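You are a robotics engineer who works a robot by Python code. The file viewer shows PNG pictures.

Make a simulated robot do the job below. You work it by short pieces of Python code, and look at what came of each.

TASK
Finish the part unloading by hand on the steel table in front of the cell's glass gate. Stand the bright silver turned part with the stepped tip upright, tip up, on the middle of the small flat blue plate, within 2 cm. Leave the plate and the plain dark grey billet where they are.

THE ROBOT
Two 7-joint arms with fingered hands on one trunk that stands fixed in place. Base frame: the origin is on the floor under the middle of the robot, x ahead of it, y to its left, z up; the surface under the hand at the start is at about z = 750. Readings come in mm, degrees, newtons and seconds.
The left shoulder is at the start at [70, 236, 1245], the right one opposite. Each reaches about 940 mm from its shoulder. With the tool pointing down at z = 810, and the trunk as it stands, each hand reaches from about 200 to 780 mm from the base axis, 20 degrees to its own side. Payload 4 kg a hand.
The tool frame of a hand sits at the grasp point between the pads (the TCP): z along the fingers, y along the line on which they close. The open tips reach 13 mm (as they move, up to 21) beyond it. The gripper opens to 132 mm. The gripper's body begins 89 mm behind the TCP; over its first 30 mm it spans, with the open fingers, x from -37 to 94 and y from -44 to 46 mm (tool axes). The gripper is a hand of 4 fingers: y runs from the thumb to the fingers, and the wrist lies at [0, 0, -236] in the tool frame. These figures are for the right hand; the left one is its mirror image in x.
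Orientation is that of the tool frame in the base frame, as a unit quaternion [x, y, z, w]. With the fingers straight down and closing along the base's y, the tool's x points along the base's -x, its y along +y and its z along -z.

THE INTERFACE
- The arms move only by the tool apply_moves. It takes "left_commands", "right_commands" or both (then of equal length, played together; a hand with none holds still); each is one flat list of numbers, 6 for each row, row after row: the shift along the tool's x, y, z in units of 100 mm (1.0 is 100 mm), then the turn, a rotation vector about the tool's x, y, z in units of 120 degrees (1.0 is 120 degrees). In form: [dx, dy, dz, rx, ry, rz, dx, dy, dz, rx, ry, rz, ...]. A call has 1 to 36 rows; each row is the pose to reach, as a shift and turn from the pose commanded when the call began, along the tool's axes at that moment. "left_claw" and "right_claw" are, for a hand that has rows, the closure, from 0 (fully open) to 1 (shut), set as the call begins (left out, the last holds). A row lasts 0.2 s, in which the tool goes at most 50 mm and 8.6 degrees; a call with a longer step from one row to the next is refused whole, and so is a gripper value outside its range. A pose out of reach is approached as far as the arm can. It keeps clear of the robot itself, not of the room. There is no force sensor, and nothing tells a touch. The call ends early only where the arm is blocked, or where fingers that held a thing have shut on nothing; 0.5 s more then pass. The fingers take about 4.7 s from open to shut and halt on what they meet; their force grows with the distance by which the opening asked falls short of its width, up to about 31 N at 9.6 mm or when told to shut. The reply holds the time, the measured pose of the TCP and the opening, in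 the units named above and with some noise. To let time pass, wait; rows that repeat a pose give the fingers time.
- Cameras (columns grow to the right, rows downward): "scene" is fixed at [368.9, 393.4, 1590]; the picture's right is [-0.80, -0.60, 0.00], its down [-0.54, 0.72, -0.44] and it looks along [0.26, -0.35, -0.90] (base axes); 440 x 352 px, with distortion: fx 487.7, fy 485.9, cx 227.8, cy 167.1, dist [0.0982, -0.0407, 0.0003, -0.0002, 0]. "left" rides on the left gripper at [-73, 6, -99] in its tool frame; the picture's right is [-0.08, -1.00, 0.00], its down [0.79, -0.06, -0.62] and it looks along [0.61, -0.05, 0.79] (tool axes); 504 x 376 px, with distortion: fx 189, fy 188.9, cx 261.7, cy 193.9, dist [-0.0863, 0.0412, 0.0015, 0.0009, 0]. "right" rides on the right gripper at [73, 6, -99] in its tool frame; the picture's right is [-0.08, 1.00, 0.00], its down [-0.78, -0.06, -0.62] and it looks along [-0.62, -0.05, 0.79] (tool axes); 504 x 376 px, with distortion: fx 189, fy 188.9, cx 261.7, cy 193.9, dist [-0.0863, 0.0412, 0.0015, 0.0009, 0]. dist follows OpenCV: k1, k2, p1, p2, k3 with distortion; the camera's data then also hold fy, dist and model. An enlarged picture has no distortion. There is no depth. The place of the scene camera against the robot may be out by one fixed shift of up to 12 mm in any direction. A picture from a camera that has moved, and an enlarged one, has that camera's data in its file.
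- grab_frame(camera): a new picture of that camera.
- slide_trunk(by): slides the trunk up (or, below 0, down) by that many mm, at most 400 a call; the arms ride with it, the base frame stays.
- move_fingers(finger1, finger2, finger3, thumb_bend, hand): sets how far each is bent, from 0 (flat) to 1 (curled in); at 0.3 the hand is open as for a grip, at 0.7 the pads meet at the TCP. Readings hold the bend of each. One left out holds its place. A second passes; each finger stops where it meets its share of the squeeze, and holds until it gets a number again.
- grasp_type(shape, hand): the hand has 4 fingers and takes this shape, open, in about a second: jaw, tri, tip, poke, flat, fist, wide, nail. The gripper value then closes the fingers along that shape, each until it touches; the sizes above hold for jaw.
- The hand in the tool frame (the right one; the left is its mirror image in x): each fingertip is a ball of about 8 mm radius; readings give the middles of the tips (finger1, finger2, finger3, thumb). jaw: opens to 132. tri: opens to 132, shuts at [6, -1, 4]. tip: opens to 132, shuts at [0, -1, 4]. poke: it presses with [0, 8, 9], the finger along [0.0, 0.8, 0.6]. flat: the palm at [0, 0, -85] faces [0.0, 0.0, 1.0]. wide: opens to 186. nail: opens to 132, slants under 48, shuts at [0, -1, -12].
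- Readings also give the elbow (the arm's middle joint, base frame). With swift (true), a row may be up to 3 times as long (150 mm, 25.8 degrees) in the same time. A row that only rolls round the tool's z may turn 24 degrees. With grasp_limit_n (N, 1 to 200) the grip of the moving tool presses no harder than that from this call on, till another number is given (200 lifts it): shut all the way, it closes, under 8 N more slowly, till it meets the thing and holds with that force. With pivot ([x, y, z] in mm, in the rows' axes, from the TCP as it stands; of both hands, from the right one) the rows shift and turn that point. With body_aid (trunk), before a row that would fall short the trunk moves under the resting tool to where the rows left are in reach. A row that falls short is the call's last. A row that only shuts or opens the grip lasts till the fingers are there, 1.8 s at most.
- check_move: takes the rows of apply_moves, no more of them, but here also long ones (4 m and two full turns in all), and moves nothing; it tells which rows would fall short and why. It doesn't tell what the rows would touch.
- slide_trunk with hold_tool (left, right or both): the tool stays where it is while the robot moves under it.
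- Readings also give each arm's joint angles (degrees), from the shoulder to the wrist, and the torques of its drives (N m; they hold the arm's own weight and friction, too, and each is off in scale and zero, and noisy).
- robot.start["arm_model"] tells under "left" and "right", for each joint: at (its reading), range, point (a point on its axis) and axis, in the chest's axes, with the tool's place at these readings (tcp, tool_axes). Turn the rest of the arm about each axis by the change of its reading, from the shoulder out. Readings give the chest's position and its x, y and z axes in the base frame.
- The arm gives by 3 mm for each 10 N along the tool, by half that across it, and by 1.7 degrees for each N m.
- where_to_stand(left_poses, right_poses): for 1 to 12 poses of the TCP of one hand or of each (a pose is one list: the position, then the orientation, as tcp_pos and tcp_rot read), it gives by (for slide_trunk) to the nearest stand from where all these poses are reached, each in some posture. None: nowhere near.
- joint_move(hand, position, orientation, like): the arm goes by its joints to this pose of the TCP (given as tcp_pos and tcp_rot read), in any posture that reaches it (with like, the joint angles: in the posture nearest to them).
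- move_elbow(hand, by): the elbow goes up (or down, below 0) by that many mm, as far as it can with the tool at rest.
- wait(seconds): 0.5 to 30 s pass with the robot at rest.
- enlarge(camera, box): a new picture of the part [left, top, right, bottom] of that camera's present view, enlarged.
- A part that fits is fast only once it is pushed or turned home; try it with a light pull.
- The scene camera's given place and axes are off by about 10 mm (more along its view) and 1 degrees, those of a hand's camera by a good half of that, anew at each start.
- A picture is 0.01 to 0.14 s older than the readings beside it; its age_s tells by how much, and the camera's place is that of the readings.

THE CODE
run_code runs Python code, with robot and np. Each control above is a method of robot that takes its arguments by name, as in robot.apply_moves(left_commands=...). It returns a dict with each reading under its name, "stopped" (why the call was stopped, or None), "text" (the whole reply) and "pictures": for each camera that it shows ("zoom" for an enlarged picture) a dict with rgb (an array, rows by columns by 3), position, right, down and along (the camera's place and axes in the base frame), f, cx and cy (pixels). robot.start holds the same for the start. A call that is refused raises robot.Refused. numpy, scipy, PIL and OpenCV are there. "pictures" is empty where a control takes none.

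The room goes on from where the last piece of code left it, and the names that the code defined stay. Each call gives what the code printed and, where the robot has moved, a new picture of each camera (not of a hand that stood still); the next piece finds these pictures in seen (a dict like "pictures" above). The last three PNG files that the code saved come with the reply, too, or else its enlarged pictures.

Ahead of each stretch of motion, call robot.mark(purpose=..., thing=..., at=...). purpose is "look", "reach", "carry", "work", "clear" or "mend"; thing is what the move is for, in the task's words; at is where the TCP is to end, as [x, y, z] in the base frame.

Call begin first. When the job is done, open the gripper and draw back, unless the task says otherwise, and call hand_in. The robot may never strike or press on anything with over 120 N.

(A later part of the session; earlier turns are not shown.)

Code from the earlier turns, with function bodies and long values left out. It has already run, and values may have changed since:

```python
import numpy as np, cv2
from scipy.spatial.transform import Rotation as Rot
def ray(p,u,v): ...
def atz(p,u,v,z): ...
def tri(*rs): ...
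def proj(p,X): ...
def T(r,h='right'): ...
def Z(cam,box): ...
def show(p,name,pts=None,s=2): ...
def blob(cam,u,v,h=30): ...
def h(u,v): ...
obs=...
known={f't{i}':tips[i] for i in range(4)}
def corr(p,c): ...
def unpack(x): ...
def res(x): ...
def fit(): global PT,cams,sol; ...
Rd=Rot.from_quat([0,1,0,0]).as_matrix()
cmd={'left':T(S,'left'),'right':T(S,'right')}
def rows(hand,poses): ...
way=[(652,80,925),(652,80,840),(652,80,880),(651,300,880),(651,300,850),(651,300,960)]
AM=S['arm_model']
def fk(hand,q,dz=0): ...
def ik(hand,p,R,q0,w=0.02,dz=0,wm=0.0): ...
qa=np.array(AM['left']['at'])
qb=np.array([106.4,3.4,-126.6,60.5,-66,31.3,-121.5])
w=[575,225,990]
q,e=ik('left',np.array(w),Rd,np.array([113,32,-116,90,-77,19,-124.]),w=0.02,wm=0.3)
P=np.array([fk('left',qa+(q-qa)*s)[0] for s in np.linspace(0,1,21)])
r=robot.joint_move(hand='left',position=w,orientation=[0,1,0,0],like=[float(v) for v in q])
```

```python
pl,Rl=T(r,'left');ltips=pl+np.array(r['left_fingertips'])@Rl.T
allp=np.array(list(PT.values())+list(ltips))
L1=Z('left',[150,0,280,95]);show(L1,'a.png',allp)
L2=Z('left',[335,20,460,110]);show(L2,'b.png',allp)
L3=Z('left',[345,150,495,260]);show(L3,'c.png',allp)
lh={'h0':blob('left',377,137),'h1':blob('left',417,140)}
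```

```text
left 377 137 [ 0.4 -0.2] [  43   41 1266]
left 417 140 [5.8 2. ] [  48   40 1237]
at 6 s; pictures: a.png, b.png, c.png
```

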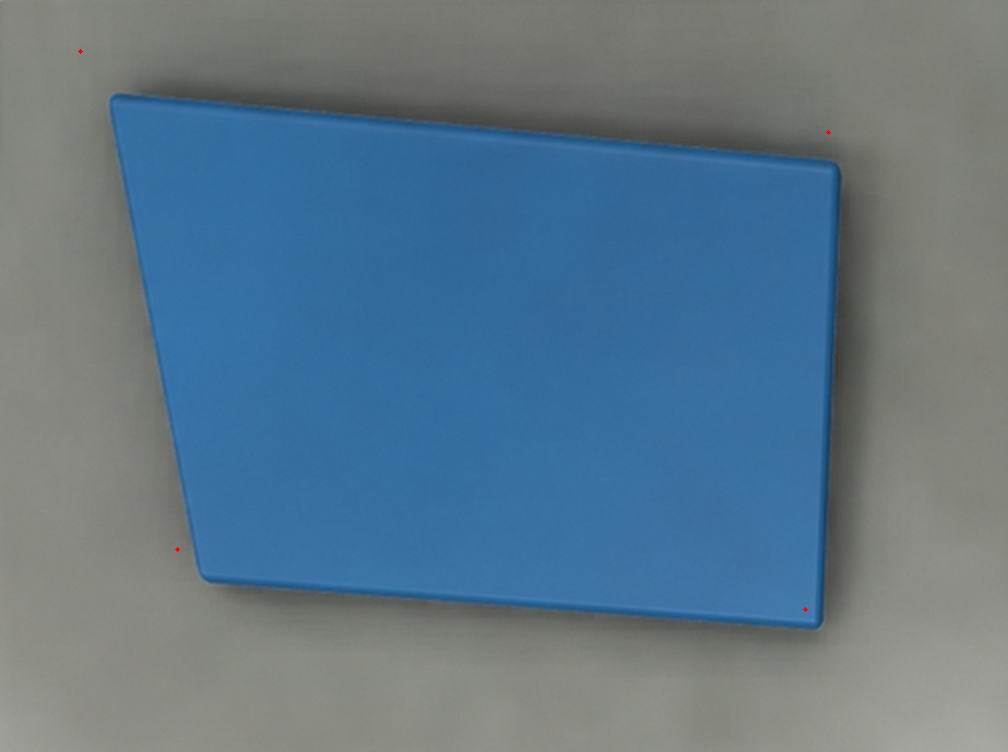

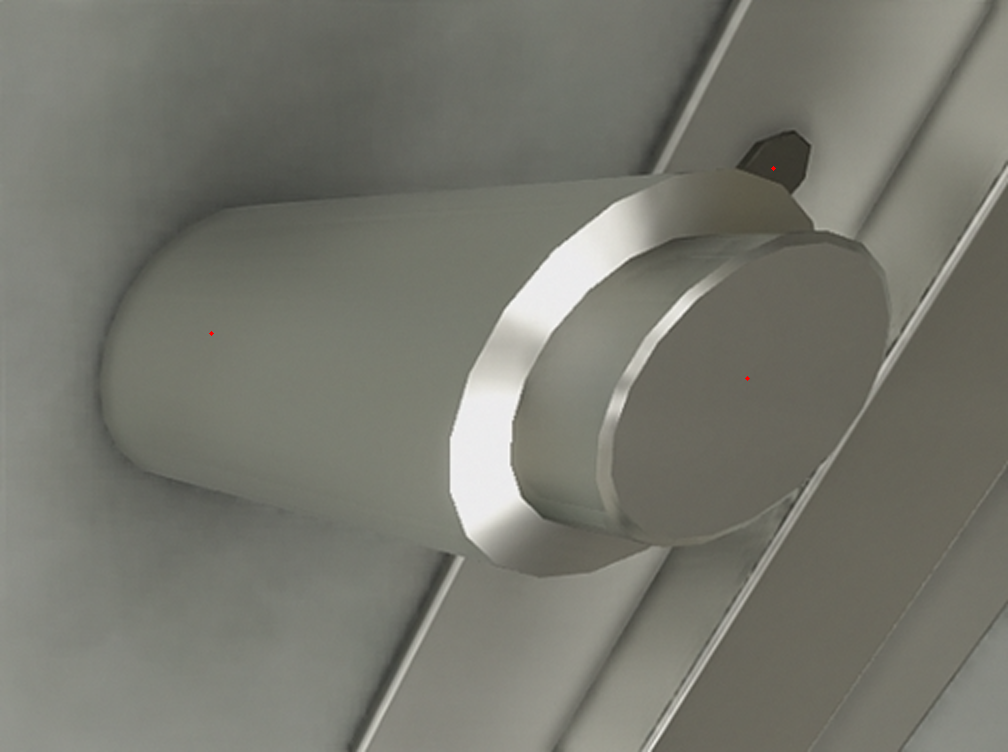

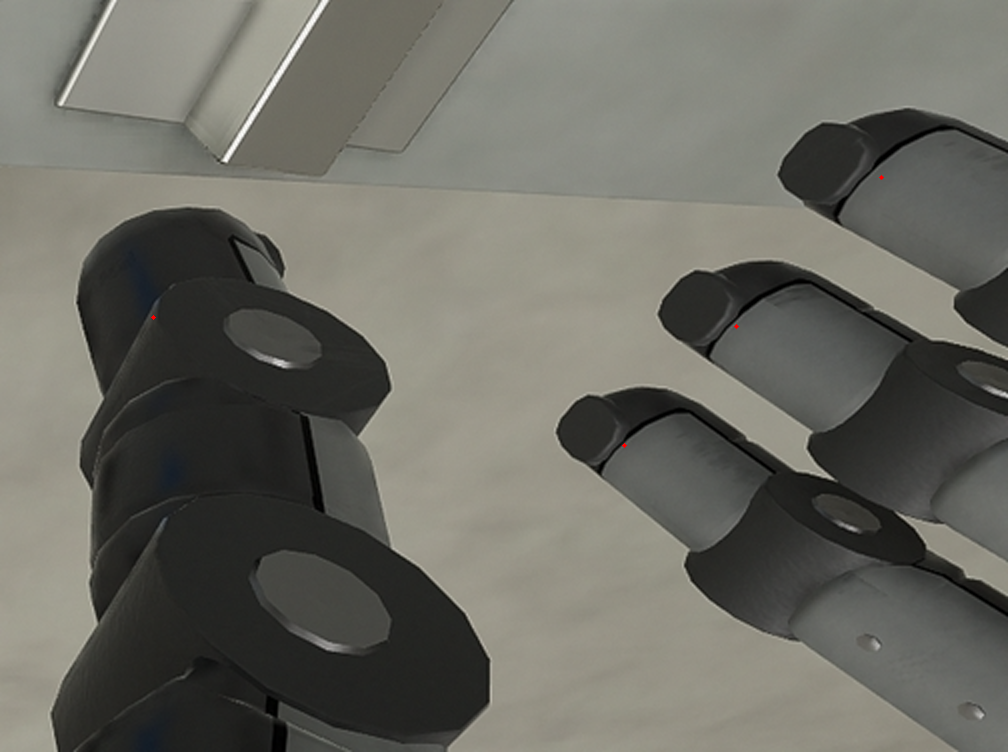

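```python
L4=Z('left',[90,115,220,225]);show(L4,'a.png',allp)
```

```text
at 6 s; pictures: a.png
```

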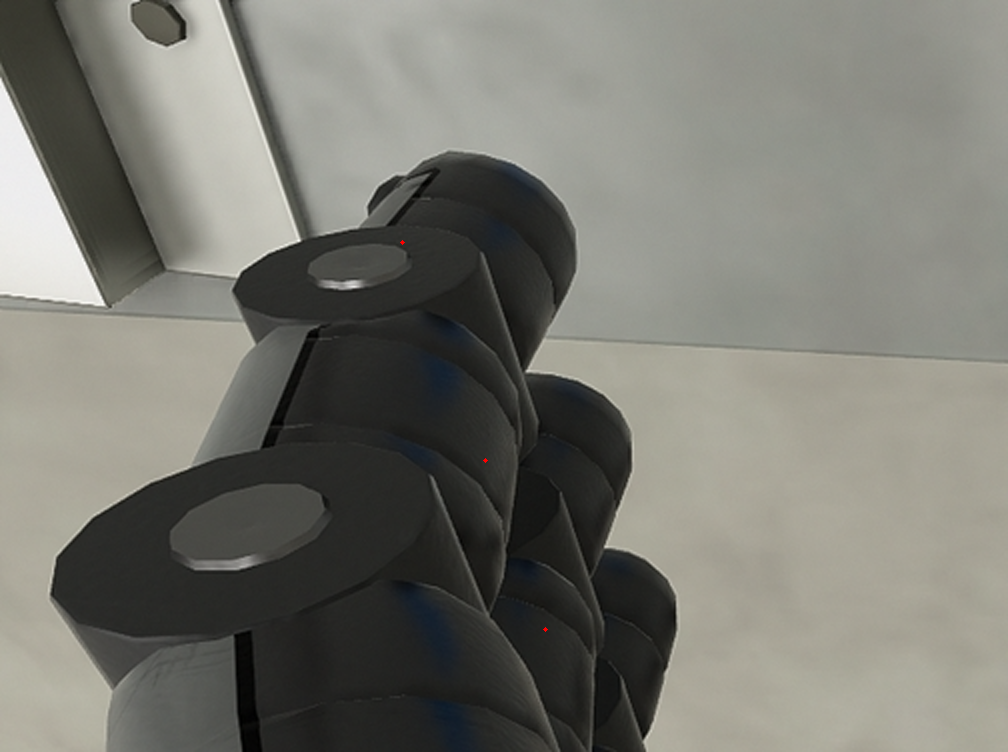

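```python
for i in range(4): known[f'l{i}']=ltips[i]
obs+=[('left',*lh['h0'],'h0',1.5),('left',*lh['h1'],'h1',2),('left',L2,*h(775,165),'h2',3),
('left',L1,*h(822,629),'c0',1.5),('left',L1,*h(201,581),'c1',1.5),('left',L1,*h(108,93),'c2',1.5),('left',L1,*h(841,162),'c3',1.5),
('left',L2,*h(744,395),'top',1.5),('left',L2,*h(215,345),'bot',5),
('left',L4,*h(480,242),'l0',4),('left',L4,*h(553,447),'l1',4),('left',L4,*h(611,612),'l2',4),('left',L3,*h(163,287),'l3',4),
('left',L3,*h(650,435),'t0',5),('left',L3,*h(767,315),'t1',5),('left',L3,*h(905,170),'t2',5)]
_un=unpack
def unpack(x):
    c,P=_un(x);c['left']=x[40:46];return c,P
_res=res
def res(x): return np.r_[_res(x),x[40:46]/[5,5,7,.6,.6,.6]]
x0=np.r_[sol.x,np.zeros(6)];fit()
def ease(n): return (1-np.cos(np.pi*np.arange(1,n+1)/n))/2
def bez(ctrl,n):
    from math import comb
    C=np.array(ctrl,float);k=len(C)-1;t=np.linspace(0,1,400)[:,None]
    B=sum(comb(k,i)*t**i*(1-t)**(k-i)*C[i] for i in range(k+1))
    s=np.r_[0,np.cumsum(np.linalg.norm(np.diff(B,axis=0),axis=1))]
    return np.stack([np.interp(ease(n)*s[-1],s,B[:,j]) for j in range(3)],1)
gx,gy=PT['top'][:2]
way=[(gx,gy,940),(gx,gy,840),(gx,gy,880),(651,300,880),(651,300,848),(651,300,960)]
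print(robot.check_move(left_commands=rows('left',[(w,Rd) for w in way]),right_commands=rows('right',[((540,-150,968),Rd)]*6))['text'])
```

```text
18.486768007143706 {'scene': array([  0.3, -10. ,  -4.9,   1.1,  -0.9,   0.3]), 'right': array([ 2.5,  5.1,  0.1, -0. ,  0.3, -0.3]), 'left': array([-3.8,  1.9, -3.8,  0.2, -0.3,  0.2])} [748.6   5.7  11.3 139.9]
sd [3.1 2.6 2.7 0.2 0.2 0.2 0.6 0.6 0.6 0.2 0.2 0.2 1.9 1.4 1.7 1.6 0.5 0.5
 0.9 0.8]
{'top': array([650.5,  81. , 888.5]), 'bot': array([650.5,  81. , 748.6]), 'c0': array([614.8, 239.9, 759.9]), 'c1': array([614.6, 364. , 759.9]), 'c2': array([683.6, 364.7, 759.9]), 'c3': array([684.1, 240.1, 759.9]), 'h0': array([538.2,   6.6, 754.3]), 'h1': array([538.6, -77.4, 754.3]), 'h2': array([681.9,  -4.3, 754.3]), 'h3': array([825.1, -15.1, 754.3]), 'h4': array([825.3, -99.2, 754.3]), 'h5': array([968.3, -25.9, 754.3]), 'h6': array([ 968.2, -109.8,  754.3])}
[ 0.1  0.3 -0.  -0.  -0.1  0.2  0.1 -0.1 -0.2 -0.3 -0.2  0.6 -0.1  0.1
 -0.2 -0.1 -0.  -0.   0.  -0.  -0.1  0.  -0.2 -0.1  0.  -0.1  0.2 -0.2
  0.6  0.6  1.3 -0.5  0.7 -0.7 -1.5  0.6  0.3 -0.2 -0.   0.2  0.1  0.6
  0.  -0.4 -0.3 -0.4  0.1  0.2 -0.  -0.3 -0.7 -0.8 -0.6 -0.5 -0.6 -0.7
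 -1.   0.5  0.5  0.1 -0.   0.3 -0.1 -0.4  0.2 -0.3  0.7  0.2 -0.8  1.
 -0.3  0.   0.5 -0.7 -0.1  0.3 -0.1  0.1  0.3 -0.6  0.2  0.1  0.  -0.3
  0.   0.4 -0.8  0.5  1.8  1.8 -1.  -0.5 -1.6 -0.3 -1.3 -0.6  0.  -1.
 -0.3  1.1 -0.9  0.3  0.5  1.   0.  -0.   0.5 -0.5 -0.2  0.2  0.4 -0.8
  0.4 -0.5  0.3 -0.6  0.3]
plate [649.3 302.2 759.9]
every row is in reach
left fingertips at the last pose, as now bent (base frame): [[674.0, 374.0, 955.0], [651.0, 374.0, 955.0], [628.0, 374.0, 955.0], [651.0, 224.0, 956.0]]
right fingertips at the last pose, as now bent (base frame): [[515.0, -78.0, 965.0], [538.0, -78.0, 965.0], [561.0, -78.0, 965.0], [538.0, -227.0, 966.0]]
at 6 s; pictures: scene
```

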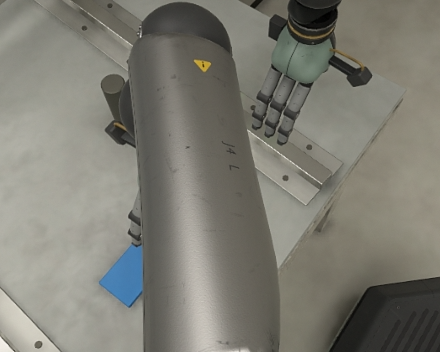

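```python
G=np.array([650.5,82,840.]);RP=np.array([520,-100,968.])
n=15
LP=bez([cmd['left'][0],(G[0],G[1],990),(G[0],G[1],970),G],n)
e=np.r_[ease(6),np.ones(n-6)]
RPth=cmd['right'][0]+e[:,None]*(RP-cmd['right'][0])
lc=rows('left',[(p,Rd) for p in LP]);rc_=rows('right',[(p,cmd['right'][1]) for p in RPth])
print(LP)
c=robot.check_move(left_commands=lc,right_commands=rc_)['text'];print(c)
if c.startswith('every row'):
    robot.mark(purpose='reach',thing='bright silver turned part',at=G.tolist())
    r=robot.apply_moves(left_commands=lc,right_commands=rc_,left_claw=0.3);print(r['text'])
    cmd['left']=(G,Rd);cmd['right']=(RP,cmd['right'][1])
```

```text
[[576.4 222.3 990. ]
 [580.6 214.5 990. ]
 [587.3 201.8 989.8]
 [596.2 184.8 989.2]
 [607.1 164.2 987.9]
 [619.3 141.2 984.6]
 [631.9 117.3 977. ]
 [642.5  97.1 960.1]
 [647.9  86.8 934.7]
 [649.8  83.4 908.7]
 [650.3  82.3 885.5]
 [650.5  82.1 866.3]
 [650.5  82.  851.9]
 [650.5  82.  843. ]
 [650.5  82.  840. ]]
every row is in reach
left fingertips at the last pose, as now bent (base frame): [[674.0, 156.0, 835.0], [651.0, 156.0, 835.0], [628.0, 156.0, 835.0], [650.0, 6.0, 836.0]]
right fingertips at the last pose, as now bent (base frame): [[495.0, -28.0, 965.0], [518.0, -28.0, 965.0], [541.0, -28.0, 965.0], [518.0, -177.0, 966.0]]
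clock: 10.1
left_tcp_pos: [650.2, 81.7, 840.1]
left_tcp_rot: [0.0, 1.0, 0.0, 0.0]
left_opening: 90.5
left_shape: jaw
left_bend: [0.42, 0.42, 0.42, 0.43]
left_fingertips: [[-23.5, 54.3, 5.8], [0.1, 53.5, 5.7], [22.2, 53.6, 6.6], [0.0, -55.3, 3.3]]
left_joint angles: [95.2, 3.4, -125.3, 56.4, -62.3, 22.9, -122.9]
left_joint torques: [26.69, 0.67, 3.96, -3.93, 0.25, 0.06, -0.07]
left_elbow: [418.2, 231.3, 1260.8]
right_tcp_pos: [518.6, -103.1, 968.5]
right_tcp_rot: [0.0, 1.0, -0.001, -0.001]
right_opening: 131.9
right_shape: jaw
right_bend: [0.3, 0.3, 0.3, 0.3]
right_fingertips: [[22.6, 73.6, 5.4], [0.1, 73.9, 5.1], [-23.4, 73.4, 5.0], [0.0, -75.5, 4.5]]
right_joint angles: [112.1, 23.3, -113.1, 102.4, -72.1, 16.6, 77.7]
right_joint torques: [20.46, -0.19, 6.75, -1.53, 0.06, -0.08, -0.09]
right_elbow: [380.8, -346.0, 1357.8]
left joints allow a turn about the tool's z of: [60.0, -310.0]
right joints allow a turn about the tool's z of: [90.0, -260.0]
trunk travel left (down, up): [-724.0, 216.0]
chest position: [6.0, -0.7, 1245.4]
chest axes: [[1.0, 0.0, -0.0043], [0.0, 1.0, 0.0003], [0.0043, -0.0003, 1.0]]
at 10 s; pictures: scene, right, left
```

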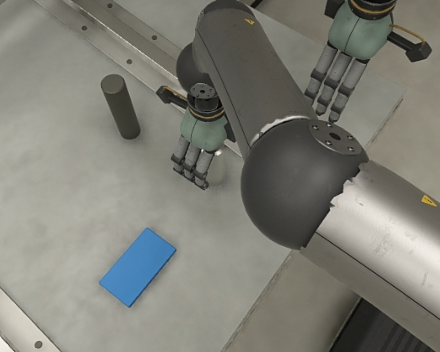

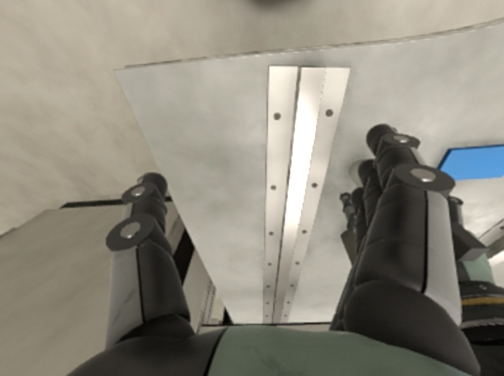

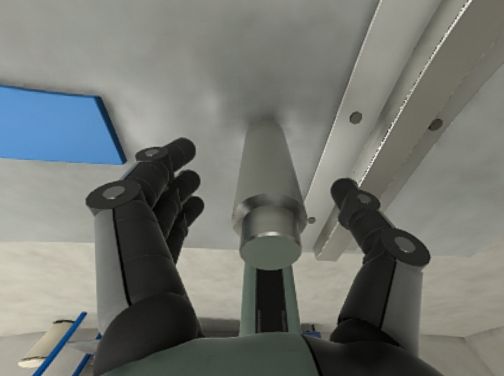

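```python
def circ(c,rad,n=24):
    a=np.linspace(0,2*np.pi,n,endpoint=False);return np.array(c)+rad*np.stack([np.cos(a),np.sin(a),0*a],1)
def model(b):
    b=np.array(b);return np.vstack([circ(b,21.2),circ(b+[0,0,118],21.2),circ(b+[0,0,139.5],14.5),b+[0,0,139.9]])
pl,Rl=T(r,'left');lt=pl+np.array(r['left_fingertips'])@Rl.T
r_pre=r
L5=Z('left',[150,105,390,280]);show(corr(L5,cams['left']),'a.png',np.vstack([model(PT['bot']),lt,[PT[k] for k in PT if k[0] in 'hc']]))
```

```text
at 10 s; pictures: a.png
```

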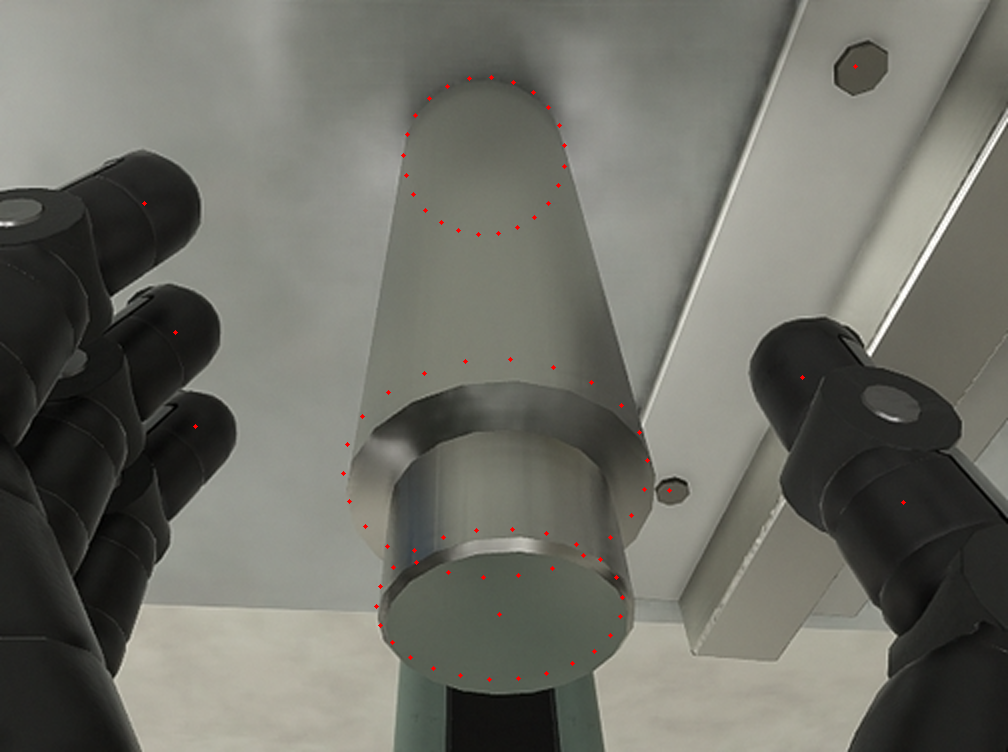

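```python
robot.mark(purpose='reach',thing='bright silver turned part',at=G.tolist())
r=robot.apply_moves(left_commands=[0.]*12,left_claw=1.0);print(r['text']);r_grip=r
pl,Rl=T(r,'left');lt=pl+np.array(r['left_fingertips'])@Rl.T
L6=Z('left',[150,105,390,280]);show(corr(L6,cams['left']),'a.png',np.vstack([model(PT['bot']),lt]))
```

```text
clock: 14.3
left_tcp_pos: [651.0, 81.4, 839.5]
left_tcp_rot: [0.001, 1.0, 0.001, -0.001]
left_opening: 27.4
left_shape: jaw
left_bend: [0.7, 0.6, 0.67, 0.58]
left_fingertips: [[-22.9, 8.0, 5.0], [0.1, 24.2, 5.1], [23.2, 12.0, 4.8], [-0.2, -28.8, 2.5]]
left_joint angles: [95.2, 3.4, -125.3, 56.5, -62.3, 22.8, -122.8]
left_joint torques: [27.82, -0.3, 4.54, -3.41, 0.01, 0.38, -0.06]
left_elbow: [419.9, 229.8, 1258.5]
right_tcp_pos: [518.8, -103.2, 968.5]
right_tcp_rot: [0.0, 1.0, -0.001, -0.001]
right_opening: 131.9
right_shape: jaw
right_bend: [0.3, 0.3, 0.3, 0.3]
right_fingertips: [[22.6, 73.6, 5.4], [0.1, 73.9, 5.1], [-23.4, 73.4, 5.0], [0.0, -75.5, 4.5]]
right_joint angles: [112.1, 23.3, -113.1, 102.5, -72.1, 16.6, 77.7]
right_joint torques: [20.37, -0.59, 6.66, -1.15, 0.07, -0.1, -0.13]
right_elbow: [380.8, -346.0, 1357.8]
left joints allow a turn about the tool's z of: [60.0, -310.0]
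trunk travel left (down, up): [-724.0, 216.0]
chest position: [6.5, -0.6, 1245.4]
chest axes: [[1.0, -0.0001, -0.0047], [0.0001, 1.0, 0.0003], [0.0047, -0.0003, 1.0]]
at 14 s; pictures: scene, left, a.png
```

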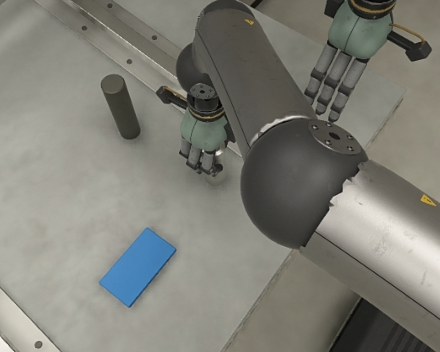

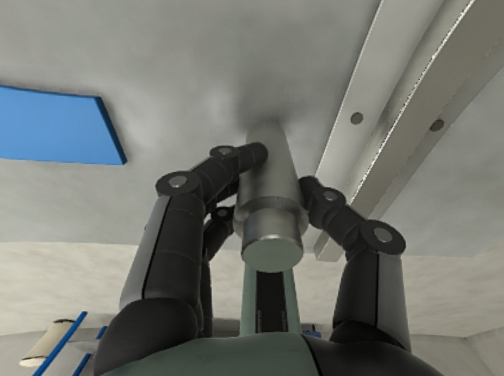

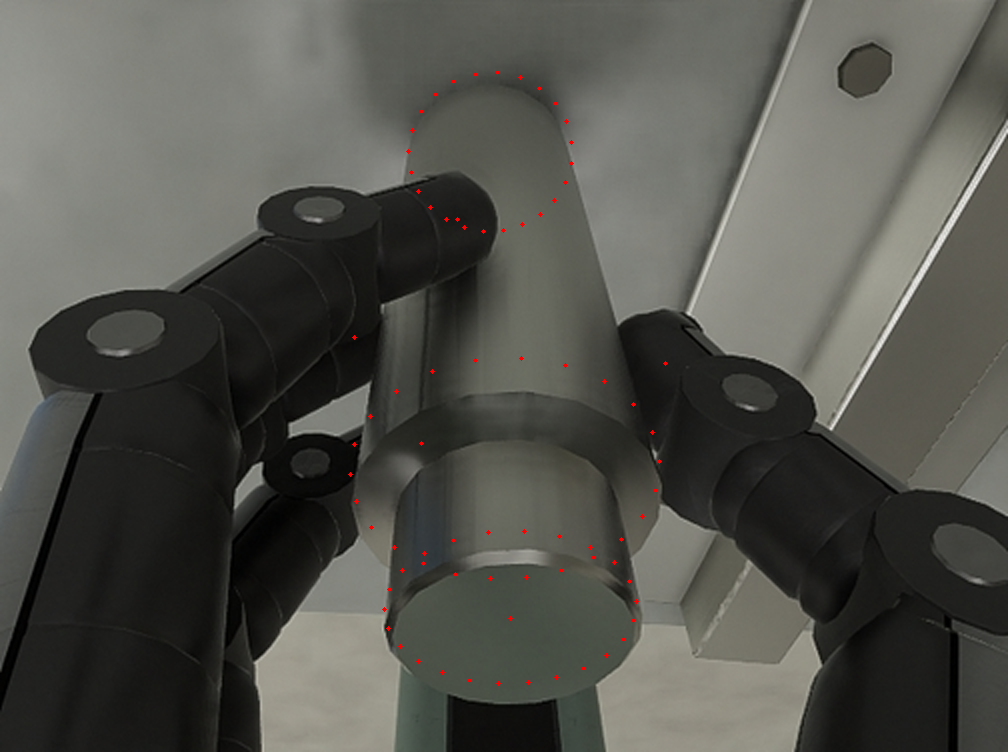

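```python
U=G+[0,0,42]
robot.mark(purpose='carry',thing='bright silver turned part',at=U.tolist())
r=robot.apply_moves(left_commands=rows('left',[(G+s*(U-G),Rd) for s in ease(5)]));print(r['text']);cmd['left']=(U,Rd);r_lift=r
pl2,Rl2=T(r,'left');lt=pl2+np.array(r['left_fingertips'])@Rl2.T
Mt=(model(PT['bot'])-pl)@Rl
L7=Z('left',[150,105,390,280]);show(corr(L7,cams['left']),'a.png',np.vstack([Mt@Rl2.T+pl2,lt]))
```

```text
clock: 15.9
left_tcp_pos: [650.8, 80.0, 881.3]
left_tcp_rot: [0.0, 1.0, 0.0, -0.001]
left_opening: 26.1
left_shape: jaw
left_bend: [0.7, 0.6, 0.67, 0.58]
left_fingertips: [[-22.9, 8.0, 5.0], [0.1, 24.2, 5.1], [23.6, 12.5, 5.6], [-0.2, -28.8, 2.5]]
left_joint angles: [99.7, 4.8, -123.7, 60.0, -65.2, 24.2, -122.3]
left_joint torques: [36.04, 0.73, 7.17, -5.75, 0.04, 0.04, 0.01]
left_elbow: [417.1, 236.4, 1286.1]
right_tcp_pos: [519.3, -102.8, 969.6]
right_tcp_rot: [0.0, 1.0, -0.001, -0.002]
right_opening: 131.9
right_shape: jaw
right_bend: [0.3, 0.3, 0.3, 0.3]
right_fingertips: [[22.6, 73.6, 5.4], [0.1, 73.9, 5.1], [-23.4, 73.4, 5.0], [0.0, -75.5, 4.5]]
right_joint angles: [112.2, 23.3, -113.0, 102.6, -72.1, 16.6, 77.8]
right_joint torques: [20.41, -0.33, 6.91, -1.11, 0.13, -0.17, -0.03]
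right_elbow: [381.3, -347.4, 1358.4]
left joints allow a turn about the tool's z of: [60.0, -310.0]
trunk travel left (down, up): [-724.0, 216.0]
chest position: [7.1, 0.0, 1244.2]
chest axes: [[1.0, 0.0, -0.006], [0.0, 1.0, 0.0002], [0.006, -0.0002, 1.0]]
at 16 s; pictures: scene, left, a.png
```

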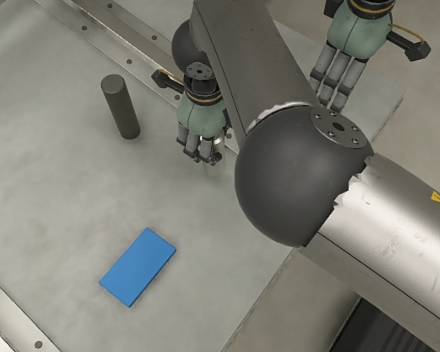

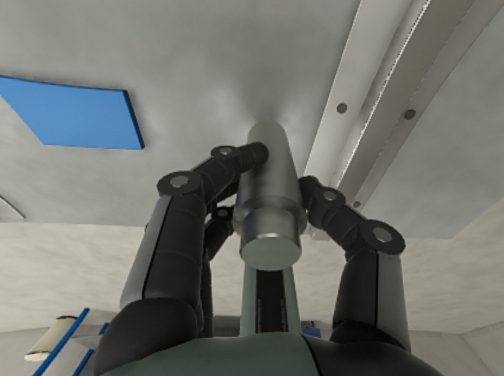

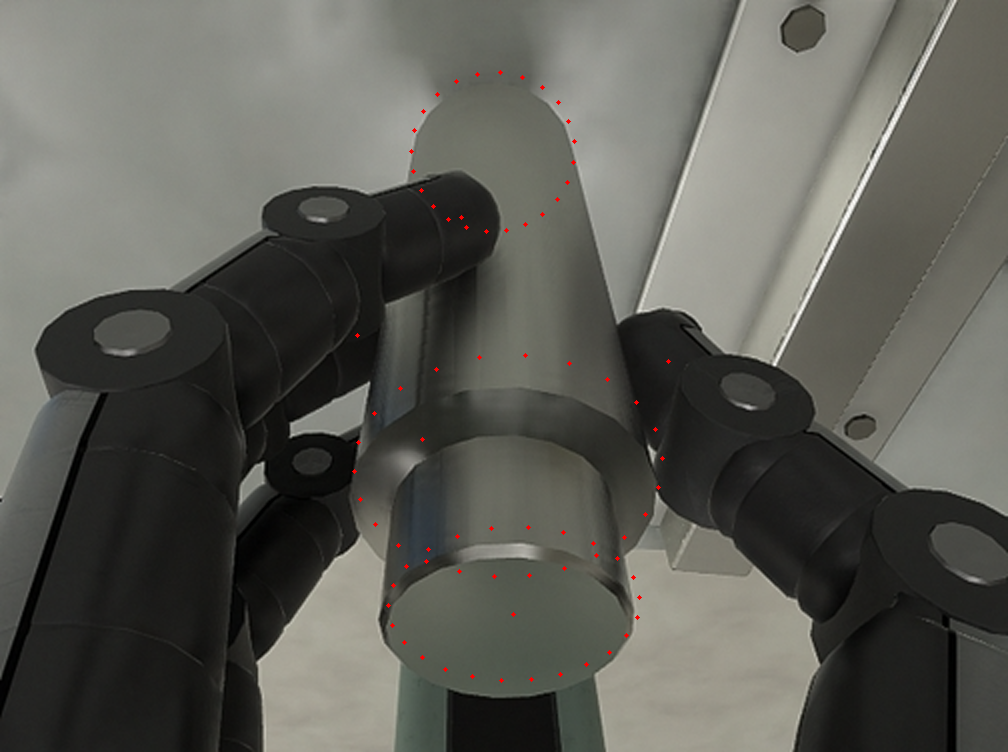

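```python
A=np.array([650.5,303,859.])
LP=bez([U,(650.5,200,892),(650.5,303,900),(650.5,303,885),A],13)
robot.mark(purpose='carry',thing='bright silver turned part',at=[650.5,303,850])
r=robot.apply_moves(left_commands=rows('left',[(p,Rd) for p in LP]));print(r['text']);cmd['left']=(A,Rd);r_ab=r
pl2,Rl2=T(r,'left');lt=pl2+np.array(r['left_fingertips'])@Rl2.T
PC=np.array([PT[f'c{i}'] for i in range(4)]);pts=np.vstack([Mt@Rl2.T+pl2,lt,PC,PC.mean(0)])
L8=Z('left',[140,80,400,280]);show(corr(L8,cams['left']),'a.png',pts)
R8=Z('right',[424,125,504,195]);show(corr(R8,cams['right']),'b.png',pts)
S8=Z('scene',[70,205,195,315]);show(corr(S8,cams['scene']),'c.png',pts)
```

```text
clock: 19.7
left_tcp_pos: [650.1, 303.9, 860.2]
left_tcp_rot: [0.0, 1.0, -0.001, -0.001]
left_opening: 26.1
left_shape: jaw
left_bend: [0.7, 0.6, 0.67, 0.58]
left_fingertips: [[-22.7, 7.4, 6.4], [0.1, 24.2, 5.1], [23.6, 12.5, 5.6], [-0.2, -28.8, 2.5]]
left_joint angles: [99.4, 28.8, -126.2, 65.0, -63.8, 20.2, -141.6]
left_joint torques: [34.99, -1.6, 7.59, -5.22, 0.1, 0.12, -0.06]
left_elbow: [388.1, 380.7, 1278.4]
right_tcp_pos: [519.7, -101.7, 970.3]
right_tcp_rot: [0.0, 1.0, -0.001, -0.002]
right_opening: 131.9
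right_shape: jaw
right_bend: [0.3, 0.3, 0.3, 0.3]
right_fingertips: [[22.6, 73.6, 5.4], [0.1, 73.9, 5.1], [-23.4, 73.4, 5.0], [0.0, -75.5, 4.5]]
right_joint angles: [112.2, 23.3, -113.0, 102.6, -72.1, 16.6, 77.8]
right_joint torques: [20.41, -0.75, 6.62, -1.36, 0.17, -0.17, -0.11]
right_elbow: [381.3, -347.4, 1358.4]
left joints allow a turn about the tool's z of: [40.0, -330.0]
trunk travel left (down, up): [-724.0, 216.0]
chest position: [7.2, 0.2, 1243.5]
chest axes: [[1.0, 0.0, -0.0058], [0.0, 1.0, -0.0012], [0.0058, 0.0012, 1.0]]
at 20 s; pictures: scene, left, a.png, b.png, c.png
```

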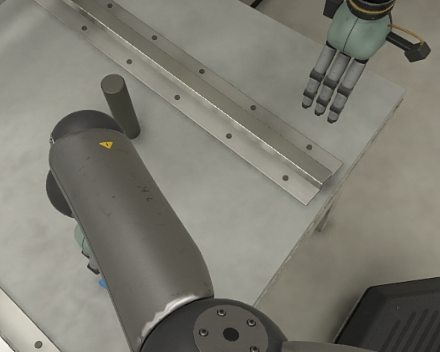

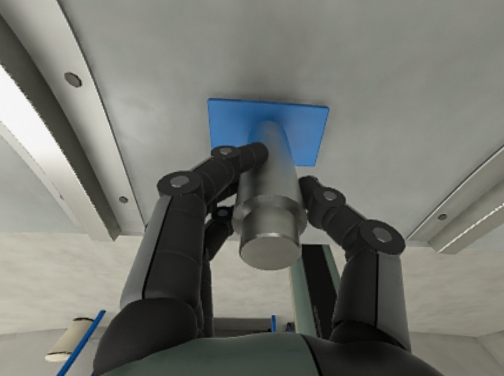

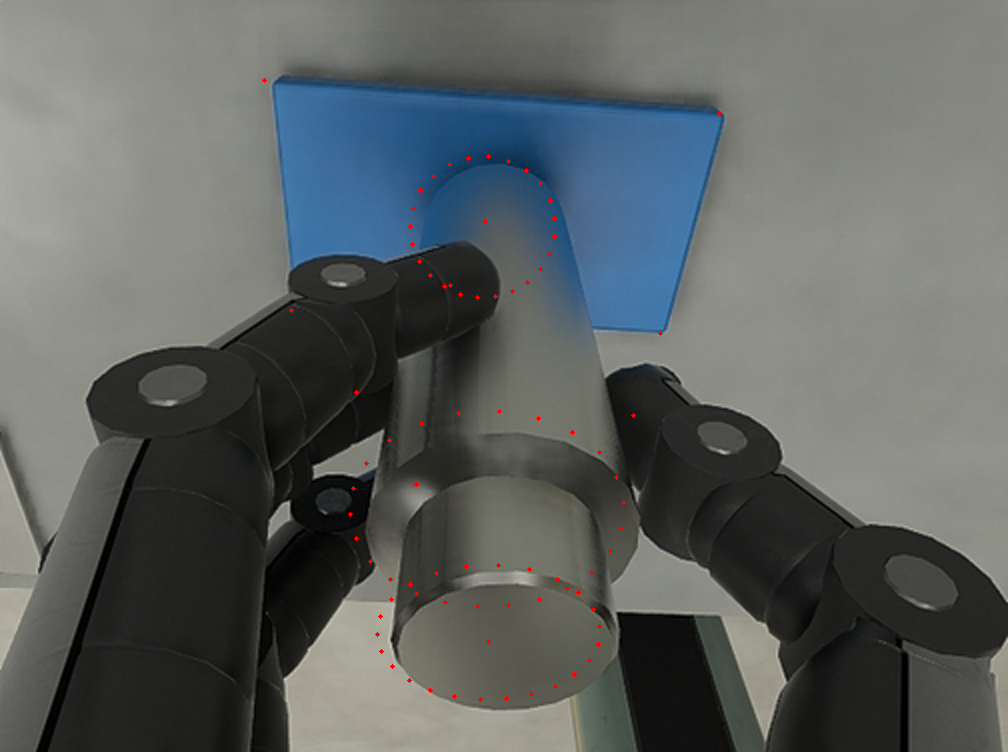

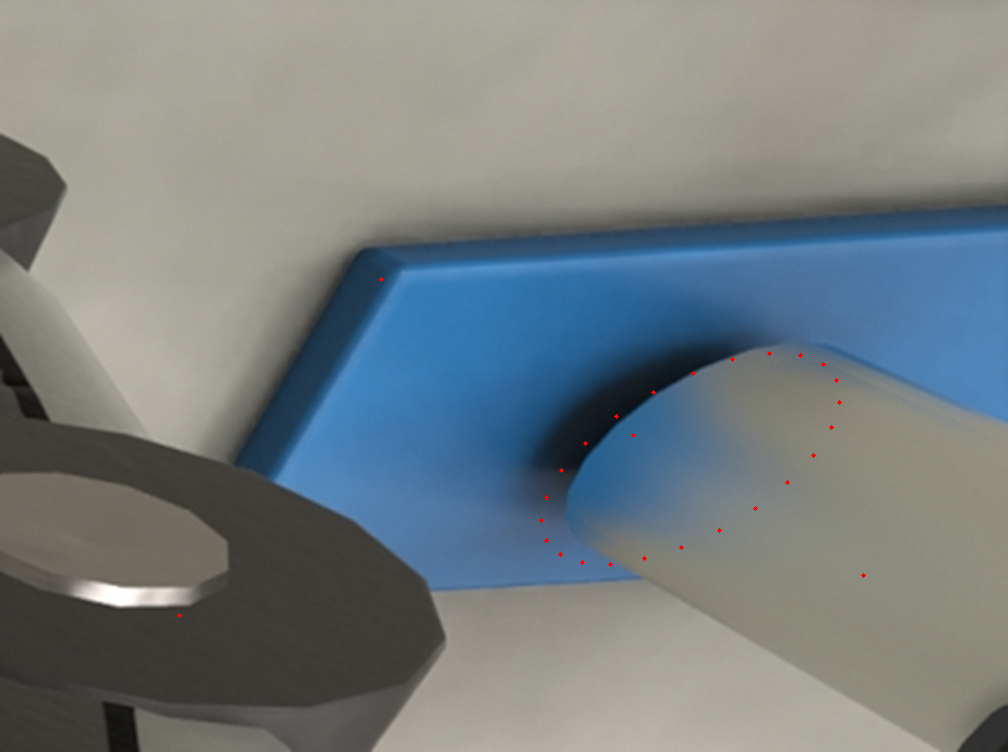

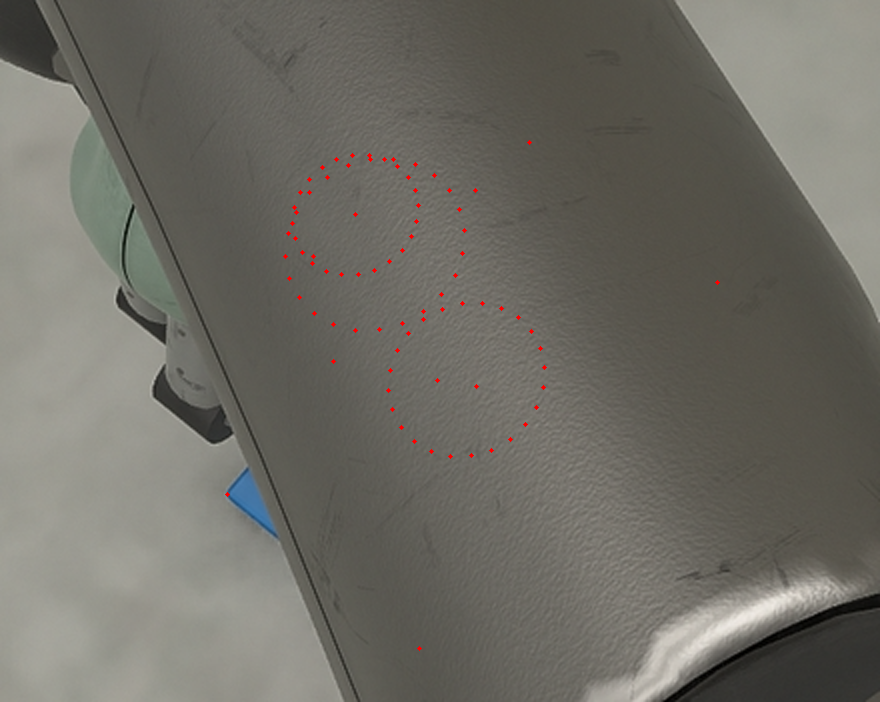

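```python
D=np.array([650.5,302.5,847.5])
robot.mark(purpose='carry',thing='bright silver turned part',at=D.tolist())
r=robot.apply_moves(left_commands=rows('left',[(A+s*(D-A),Rd) for s in (.25,.55,.78,.92,1)]));print(r['text']);cmd['left']=(D,Rd);r_dn=r
pl2,Rl2=T(r,'left');lt=pl2+np.array(r['left_fingertips'])@Rl2.T
pts=np.vstack([Mt@Rl2.T+pl2,lt,PC,PC.mean(0)])
L9=Z('left',[140,80,400,280]);show(corr(L9,cams['left']),'a.png',pts)
R9=Z('right',[424,125,504,195]);show(corr(R9,cams['right']),'b.png',pts)
```

```text
clock: 20.9
left_tcp_pos: [651.5, 302.1, 850.5]
left_tcp_rot: [0.0, 1.0, 0.0, 0.0]
left_opening: 26.1
left_shape: jaw
left_bend: [0.7, 0.6, 0.67, 0.58]
left_fingertips: [[-22.7, 7.4, 6.4], [0.1, 24.2, 5.1], [22.8, 12.1, 4.7], [-0.2, -28.8, 2.5]]
left_joint angles: [98.2, 28.3, -126.3, 64.1, -63.0, 20.0, -141.6]
left_joint torques: [30.69, -0.7, 5.91, -4.8, 0.12, -0.19, -0.06]
left_elbow: [386.1, 377.1, 1270.5]
right_tcp_pos: [519.2, -102.2, 970.6]
right_tcp_rot: [0.0, 1.0, -0.001, -0.001]
right_opening: 131.9
right_shape: jaw
right_bend: [0.3, 0.3, 0.3, 0.3]
right_fingertips: [[22.6, 73.6, 5.4], [0.1, 73.9, 5.1], [-23.4, 73.4, 5.0], [0.0, -75.5, 4.5]]
right_joint angles: [112.2, 23.3, -113.0, 102.6, -72.1, 16.6, 77.8]
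right_joint torques: [19.94, -0.71, 6.51, -1.6, 0.2, -0.16, -0.16]
right_elbow: [381.3, -347.4, 1358.4]
left joints allow a turn about the tool's z of: [40.0, -330.0]
trunk travel left (down, up): [-724.0, 216.0]
chest position: [6.7, 1.8, 1244.1]
chest axes: [[1.0, -0.0001, -0.0051], [0.0001, 1.0, -0.0008], [0.0051, 0.0008, 1.0]]
at 21 s; pictures: scene, left, a.png, b.png
```

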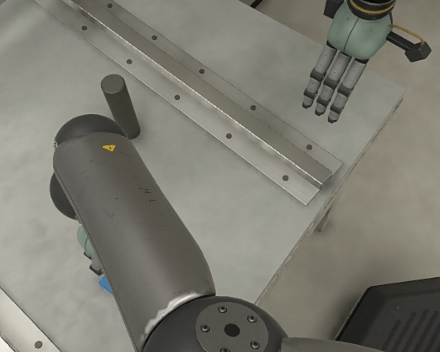

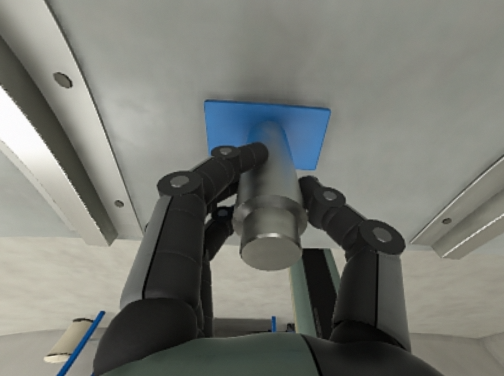

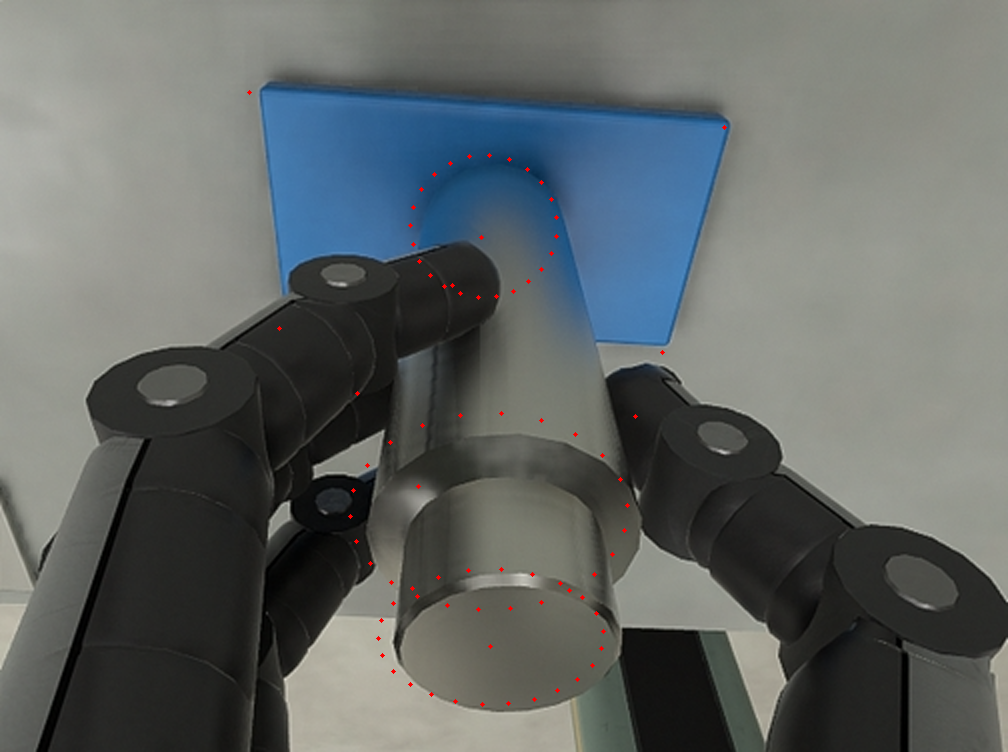

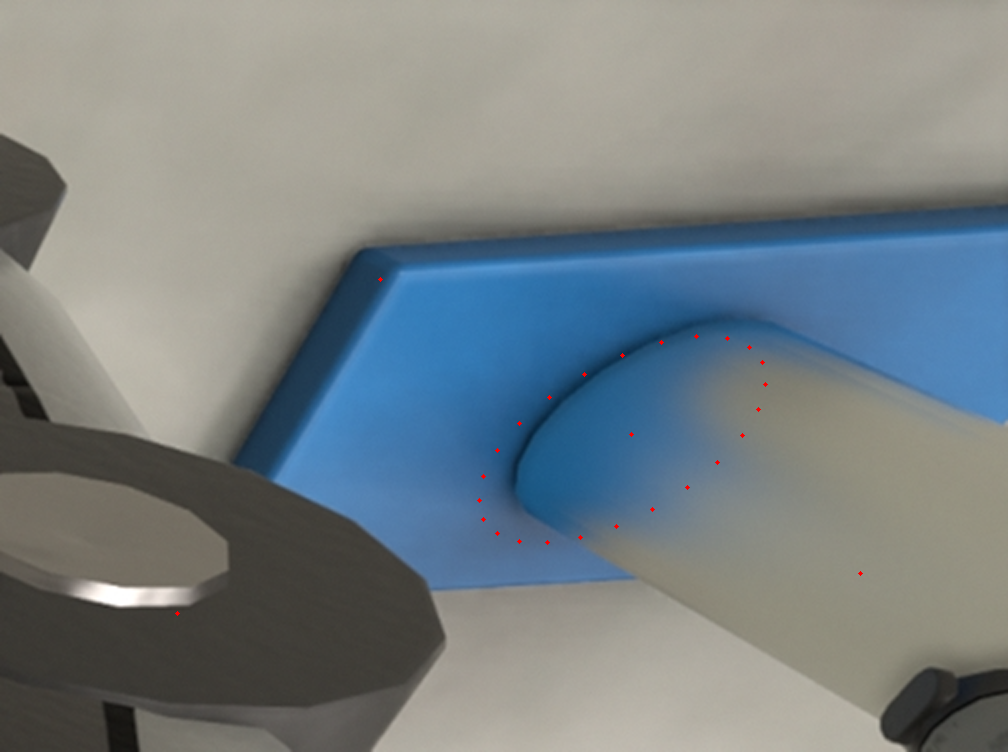

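```python
robot.mark(purpose='clear',thing='bright silver turned part',at=D.tolist())
r=robot.apply_moves(left_commands=[0.]*6,left_claw=0.3);print(r['text'])
```

```text
clock: 23.9
left_tcp_pos: [651.1, 301.8, 847.0]
left_tcp_rot: [0.001, 1.0, -0.001, -0.001]
left_opening: 92.8
left_shape: jaw
left_bend: [0.42, 0.42, 0.42, 0.42]
left_fingertips: [[-22.8, 53.4, 4.8], [0.3, 53.8, 5.3], [23.4, 54.6, 4.9], [-0.2, -56.6, 4.4]]
left_joint angles: [97.8, 28.1, -126.4, 63.6, -62.7, 20.2, -141.8]
left_joint torques: [25.99, -0.14, 4.41, -3.63, 0.23, 0.02, -0.05]
left_elbow: [388.5, 375.3, 1267.6]
right_tcp_pos: [519.5, -102.6, 970.8]
right_tcp_rot: [0.0, 1.0, -0.001, -0.001]
right_opening: 131.9
right_shape: jaw
right_bend: [0.3, 0.3, 0.3, 0.3]
right_fingertips: [[22.6, 73.6, 5.4], [0.1, 73.9, 5.1], [-23.4, 73.4, 5.0], [0.0, -75.5, 4.5]]
right_joint angles: [112.1, 23.3, -113.1, 102.4, -72.1, 16.7, 77.7]
right_joint torques: [20.5, -0.32, 6.79, -0.94, 0.1, -0.12, -0.06]
right_elbow: [379.6, -343.9, 1357.7]
left joints allow a turn about the tool's z of: [40.0, -330.0]
trunk travel left (down, up): [-724.0, 216.0]
chest position: [5.0, 0.7, 1243.6]
chest axes: [[1.0, 0.0, -0.0044], [0.0, 1.0, -0.0005], [0.0044, 0.0005, 1.0]]
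at 24 s; pictures: scene, left
```

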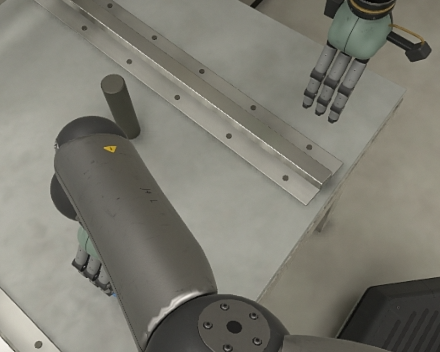

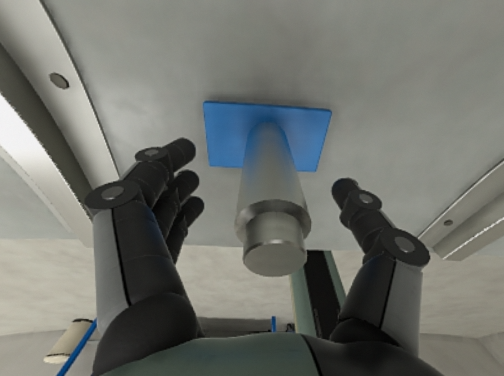

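```python
E=np.array([620,302.5,1010.])
LP=bez([D,D+[0,0,100],D+[0,0,130],E],8);lc=rows('left',[(p,Rd) for p in LP])
c=robot.check_move(left_commands=lc)['text'];print(c)
if c.startswith('every row'):
    robot.mark(purpose='clear',thing='bright silver turned part',at=E.tolist())
    r=robot.apply_moves(left_commands=lc,left_claw=0.0);print(r['text']);cmd['left']=(E,Rd)
pts=np.vstack([model(PC.mean(0)),PC])
L10=Z('left',[190,20,340,130]);show(corr(L10,cams['left']),'a.png',pts)
R10=Z('right',[424,125,504,195]);show(corr(R10,cams['right']),'b.png',pts)
```

```text
every row is in reach
left fingertips at the last pose, as now bent (base frame): [[643.0, 357.0, 1005.0], [620.0, 357.0, 1005.0], [597.0, 357.0, 1005.0], [620.0, 247.0, 1006.0]]
clock: 25.9
left_tcp_pos: [619.5, 302.3, 1010.2]
left_tcp_rot: [0.0, 1.0, -0.001, 0.0]
left_opening: 131.2
left_shape: jaw
left_bend: [0.3, 0.3, 0.3, 0.31]
left_fingertips: [[-23.1, 73.9, 5.3], [-0.4, 74.2, 4.8], [23.2, 74.0, 4.6], [0.3, -75.2, 3.3]]
left_joint angles: [118.2, 33.5, -127.0, 78.7, -74.3, 26.6, -138.8]
left_joint torques: [23.69, -3.61, 5.85, -4.14, 0.04, 0.05, -0.07]
left_elbow: [346.5, 408.0, 1370.7]
right_tcp_pos: [519.5, -102.6, 970.8]
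right_tcp_rot: [0.0, 1.0, -0.001, -0.001]
right_opening: 131.9
right_shape: jaw
right_bend: [0.3, 0.3, 0.3, 0.3]
right_fingertips: [[22.6, 73.6, 5.4], [0.1, 73.9, 5.1], [-23.4, 73.4, 5.0], [0.0, -75.5, 4.5]]
right_joint angles: [112.0, 23.2, -113.1, 102.3, -72.0, 16.6, 77.6]
right_joint torques: [20.25, -0.93, 6.99, -1.46, 0.12, -0.21, -0.06]
right_elbow: [381.0, -346.6, 1358.1]
left joints allow a turn about the tool's z of: [40.0, -310.0]
trunk travel left (down, up): [-724.0, 216.0]
chest position: [4.7, -0.4, 1244.0]
chest axes: [[1.0, 0.0, -0.0041], [0.0, 1.0, -0.0005], [0.0041, 0.0005, 1.0]]
at 26 s; pictures: scene, left, a.png, b.png
```

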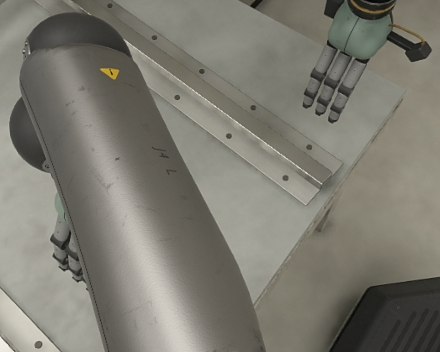

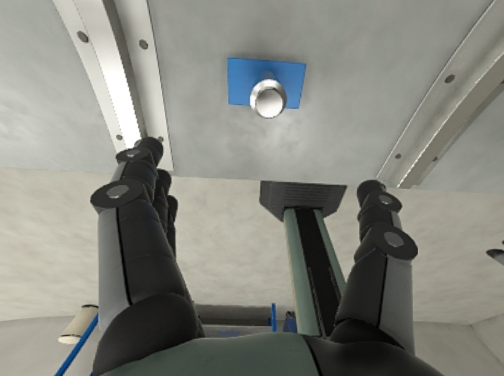

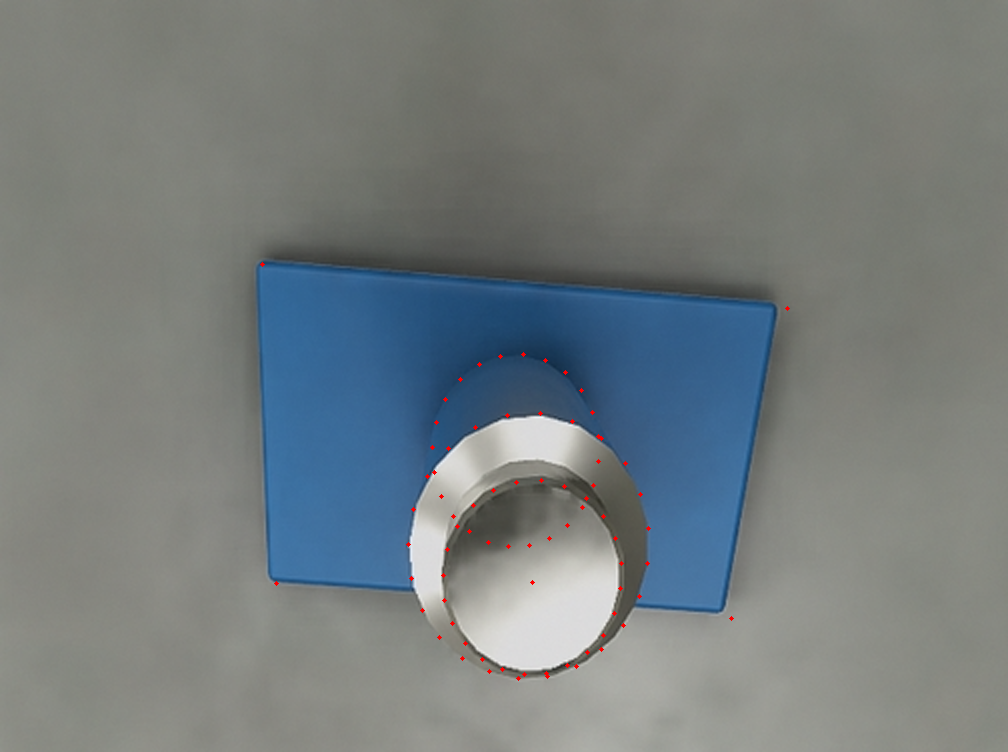

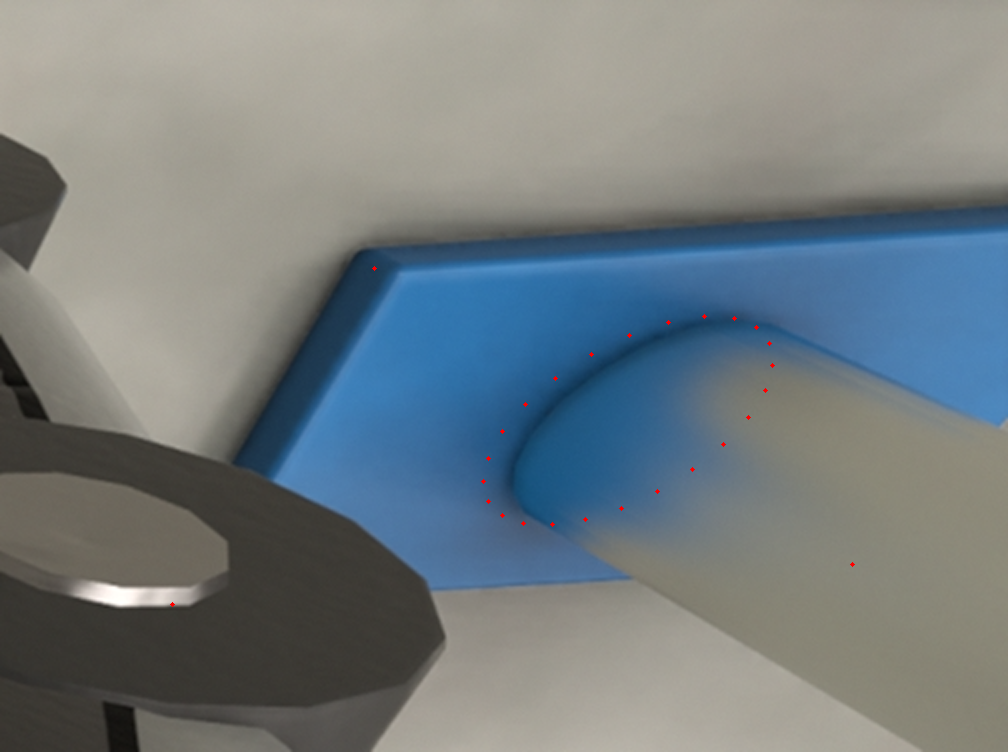

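Request:
hand_in()

```text
Handed in.
```

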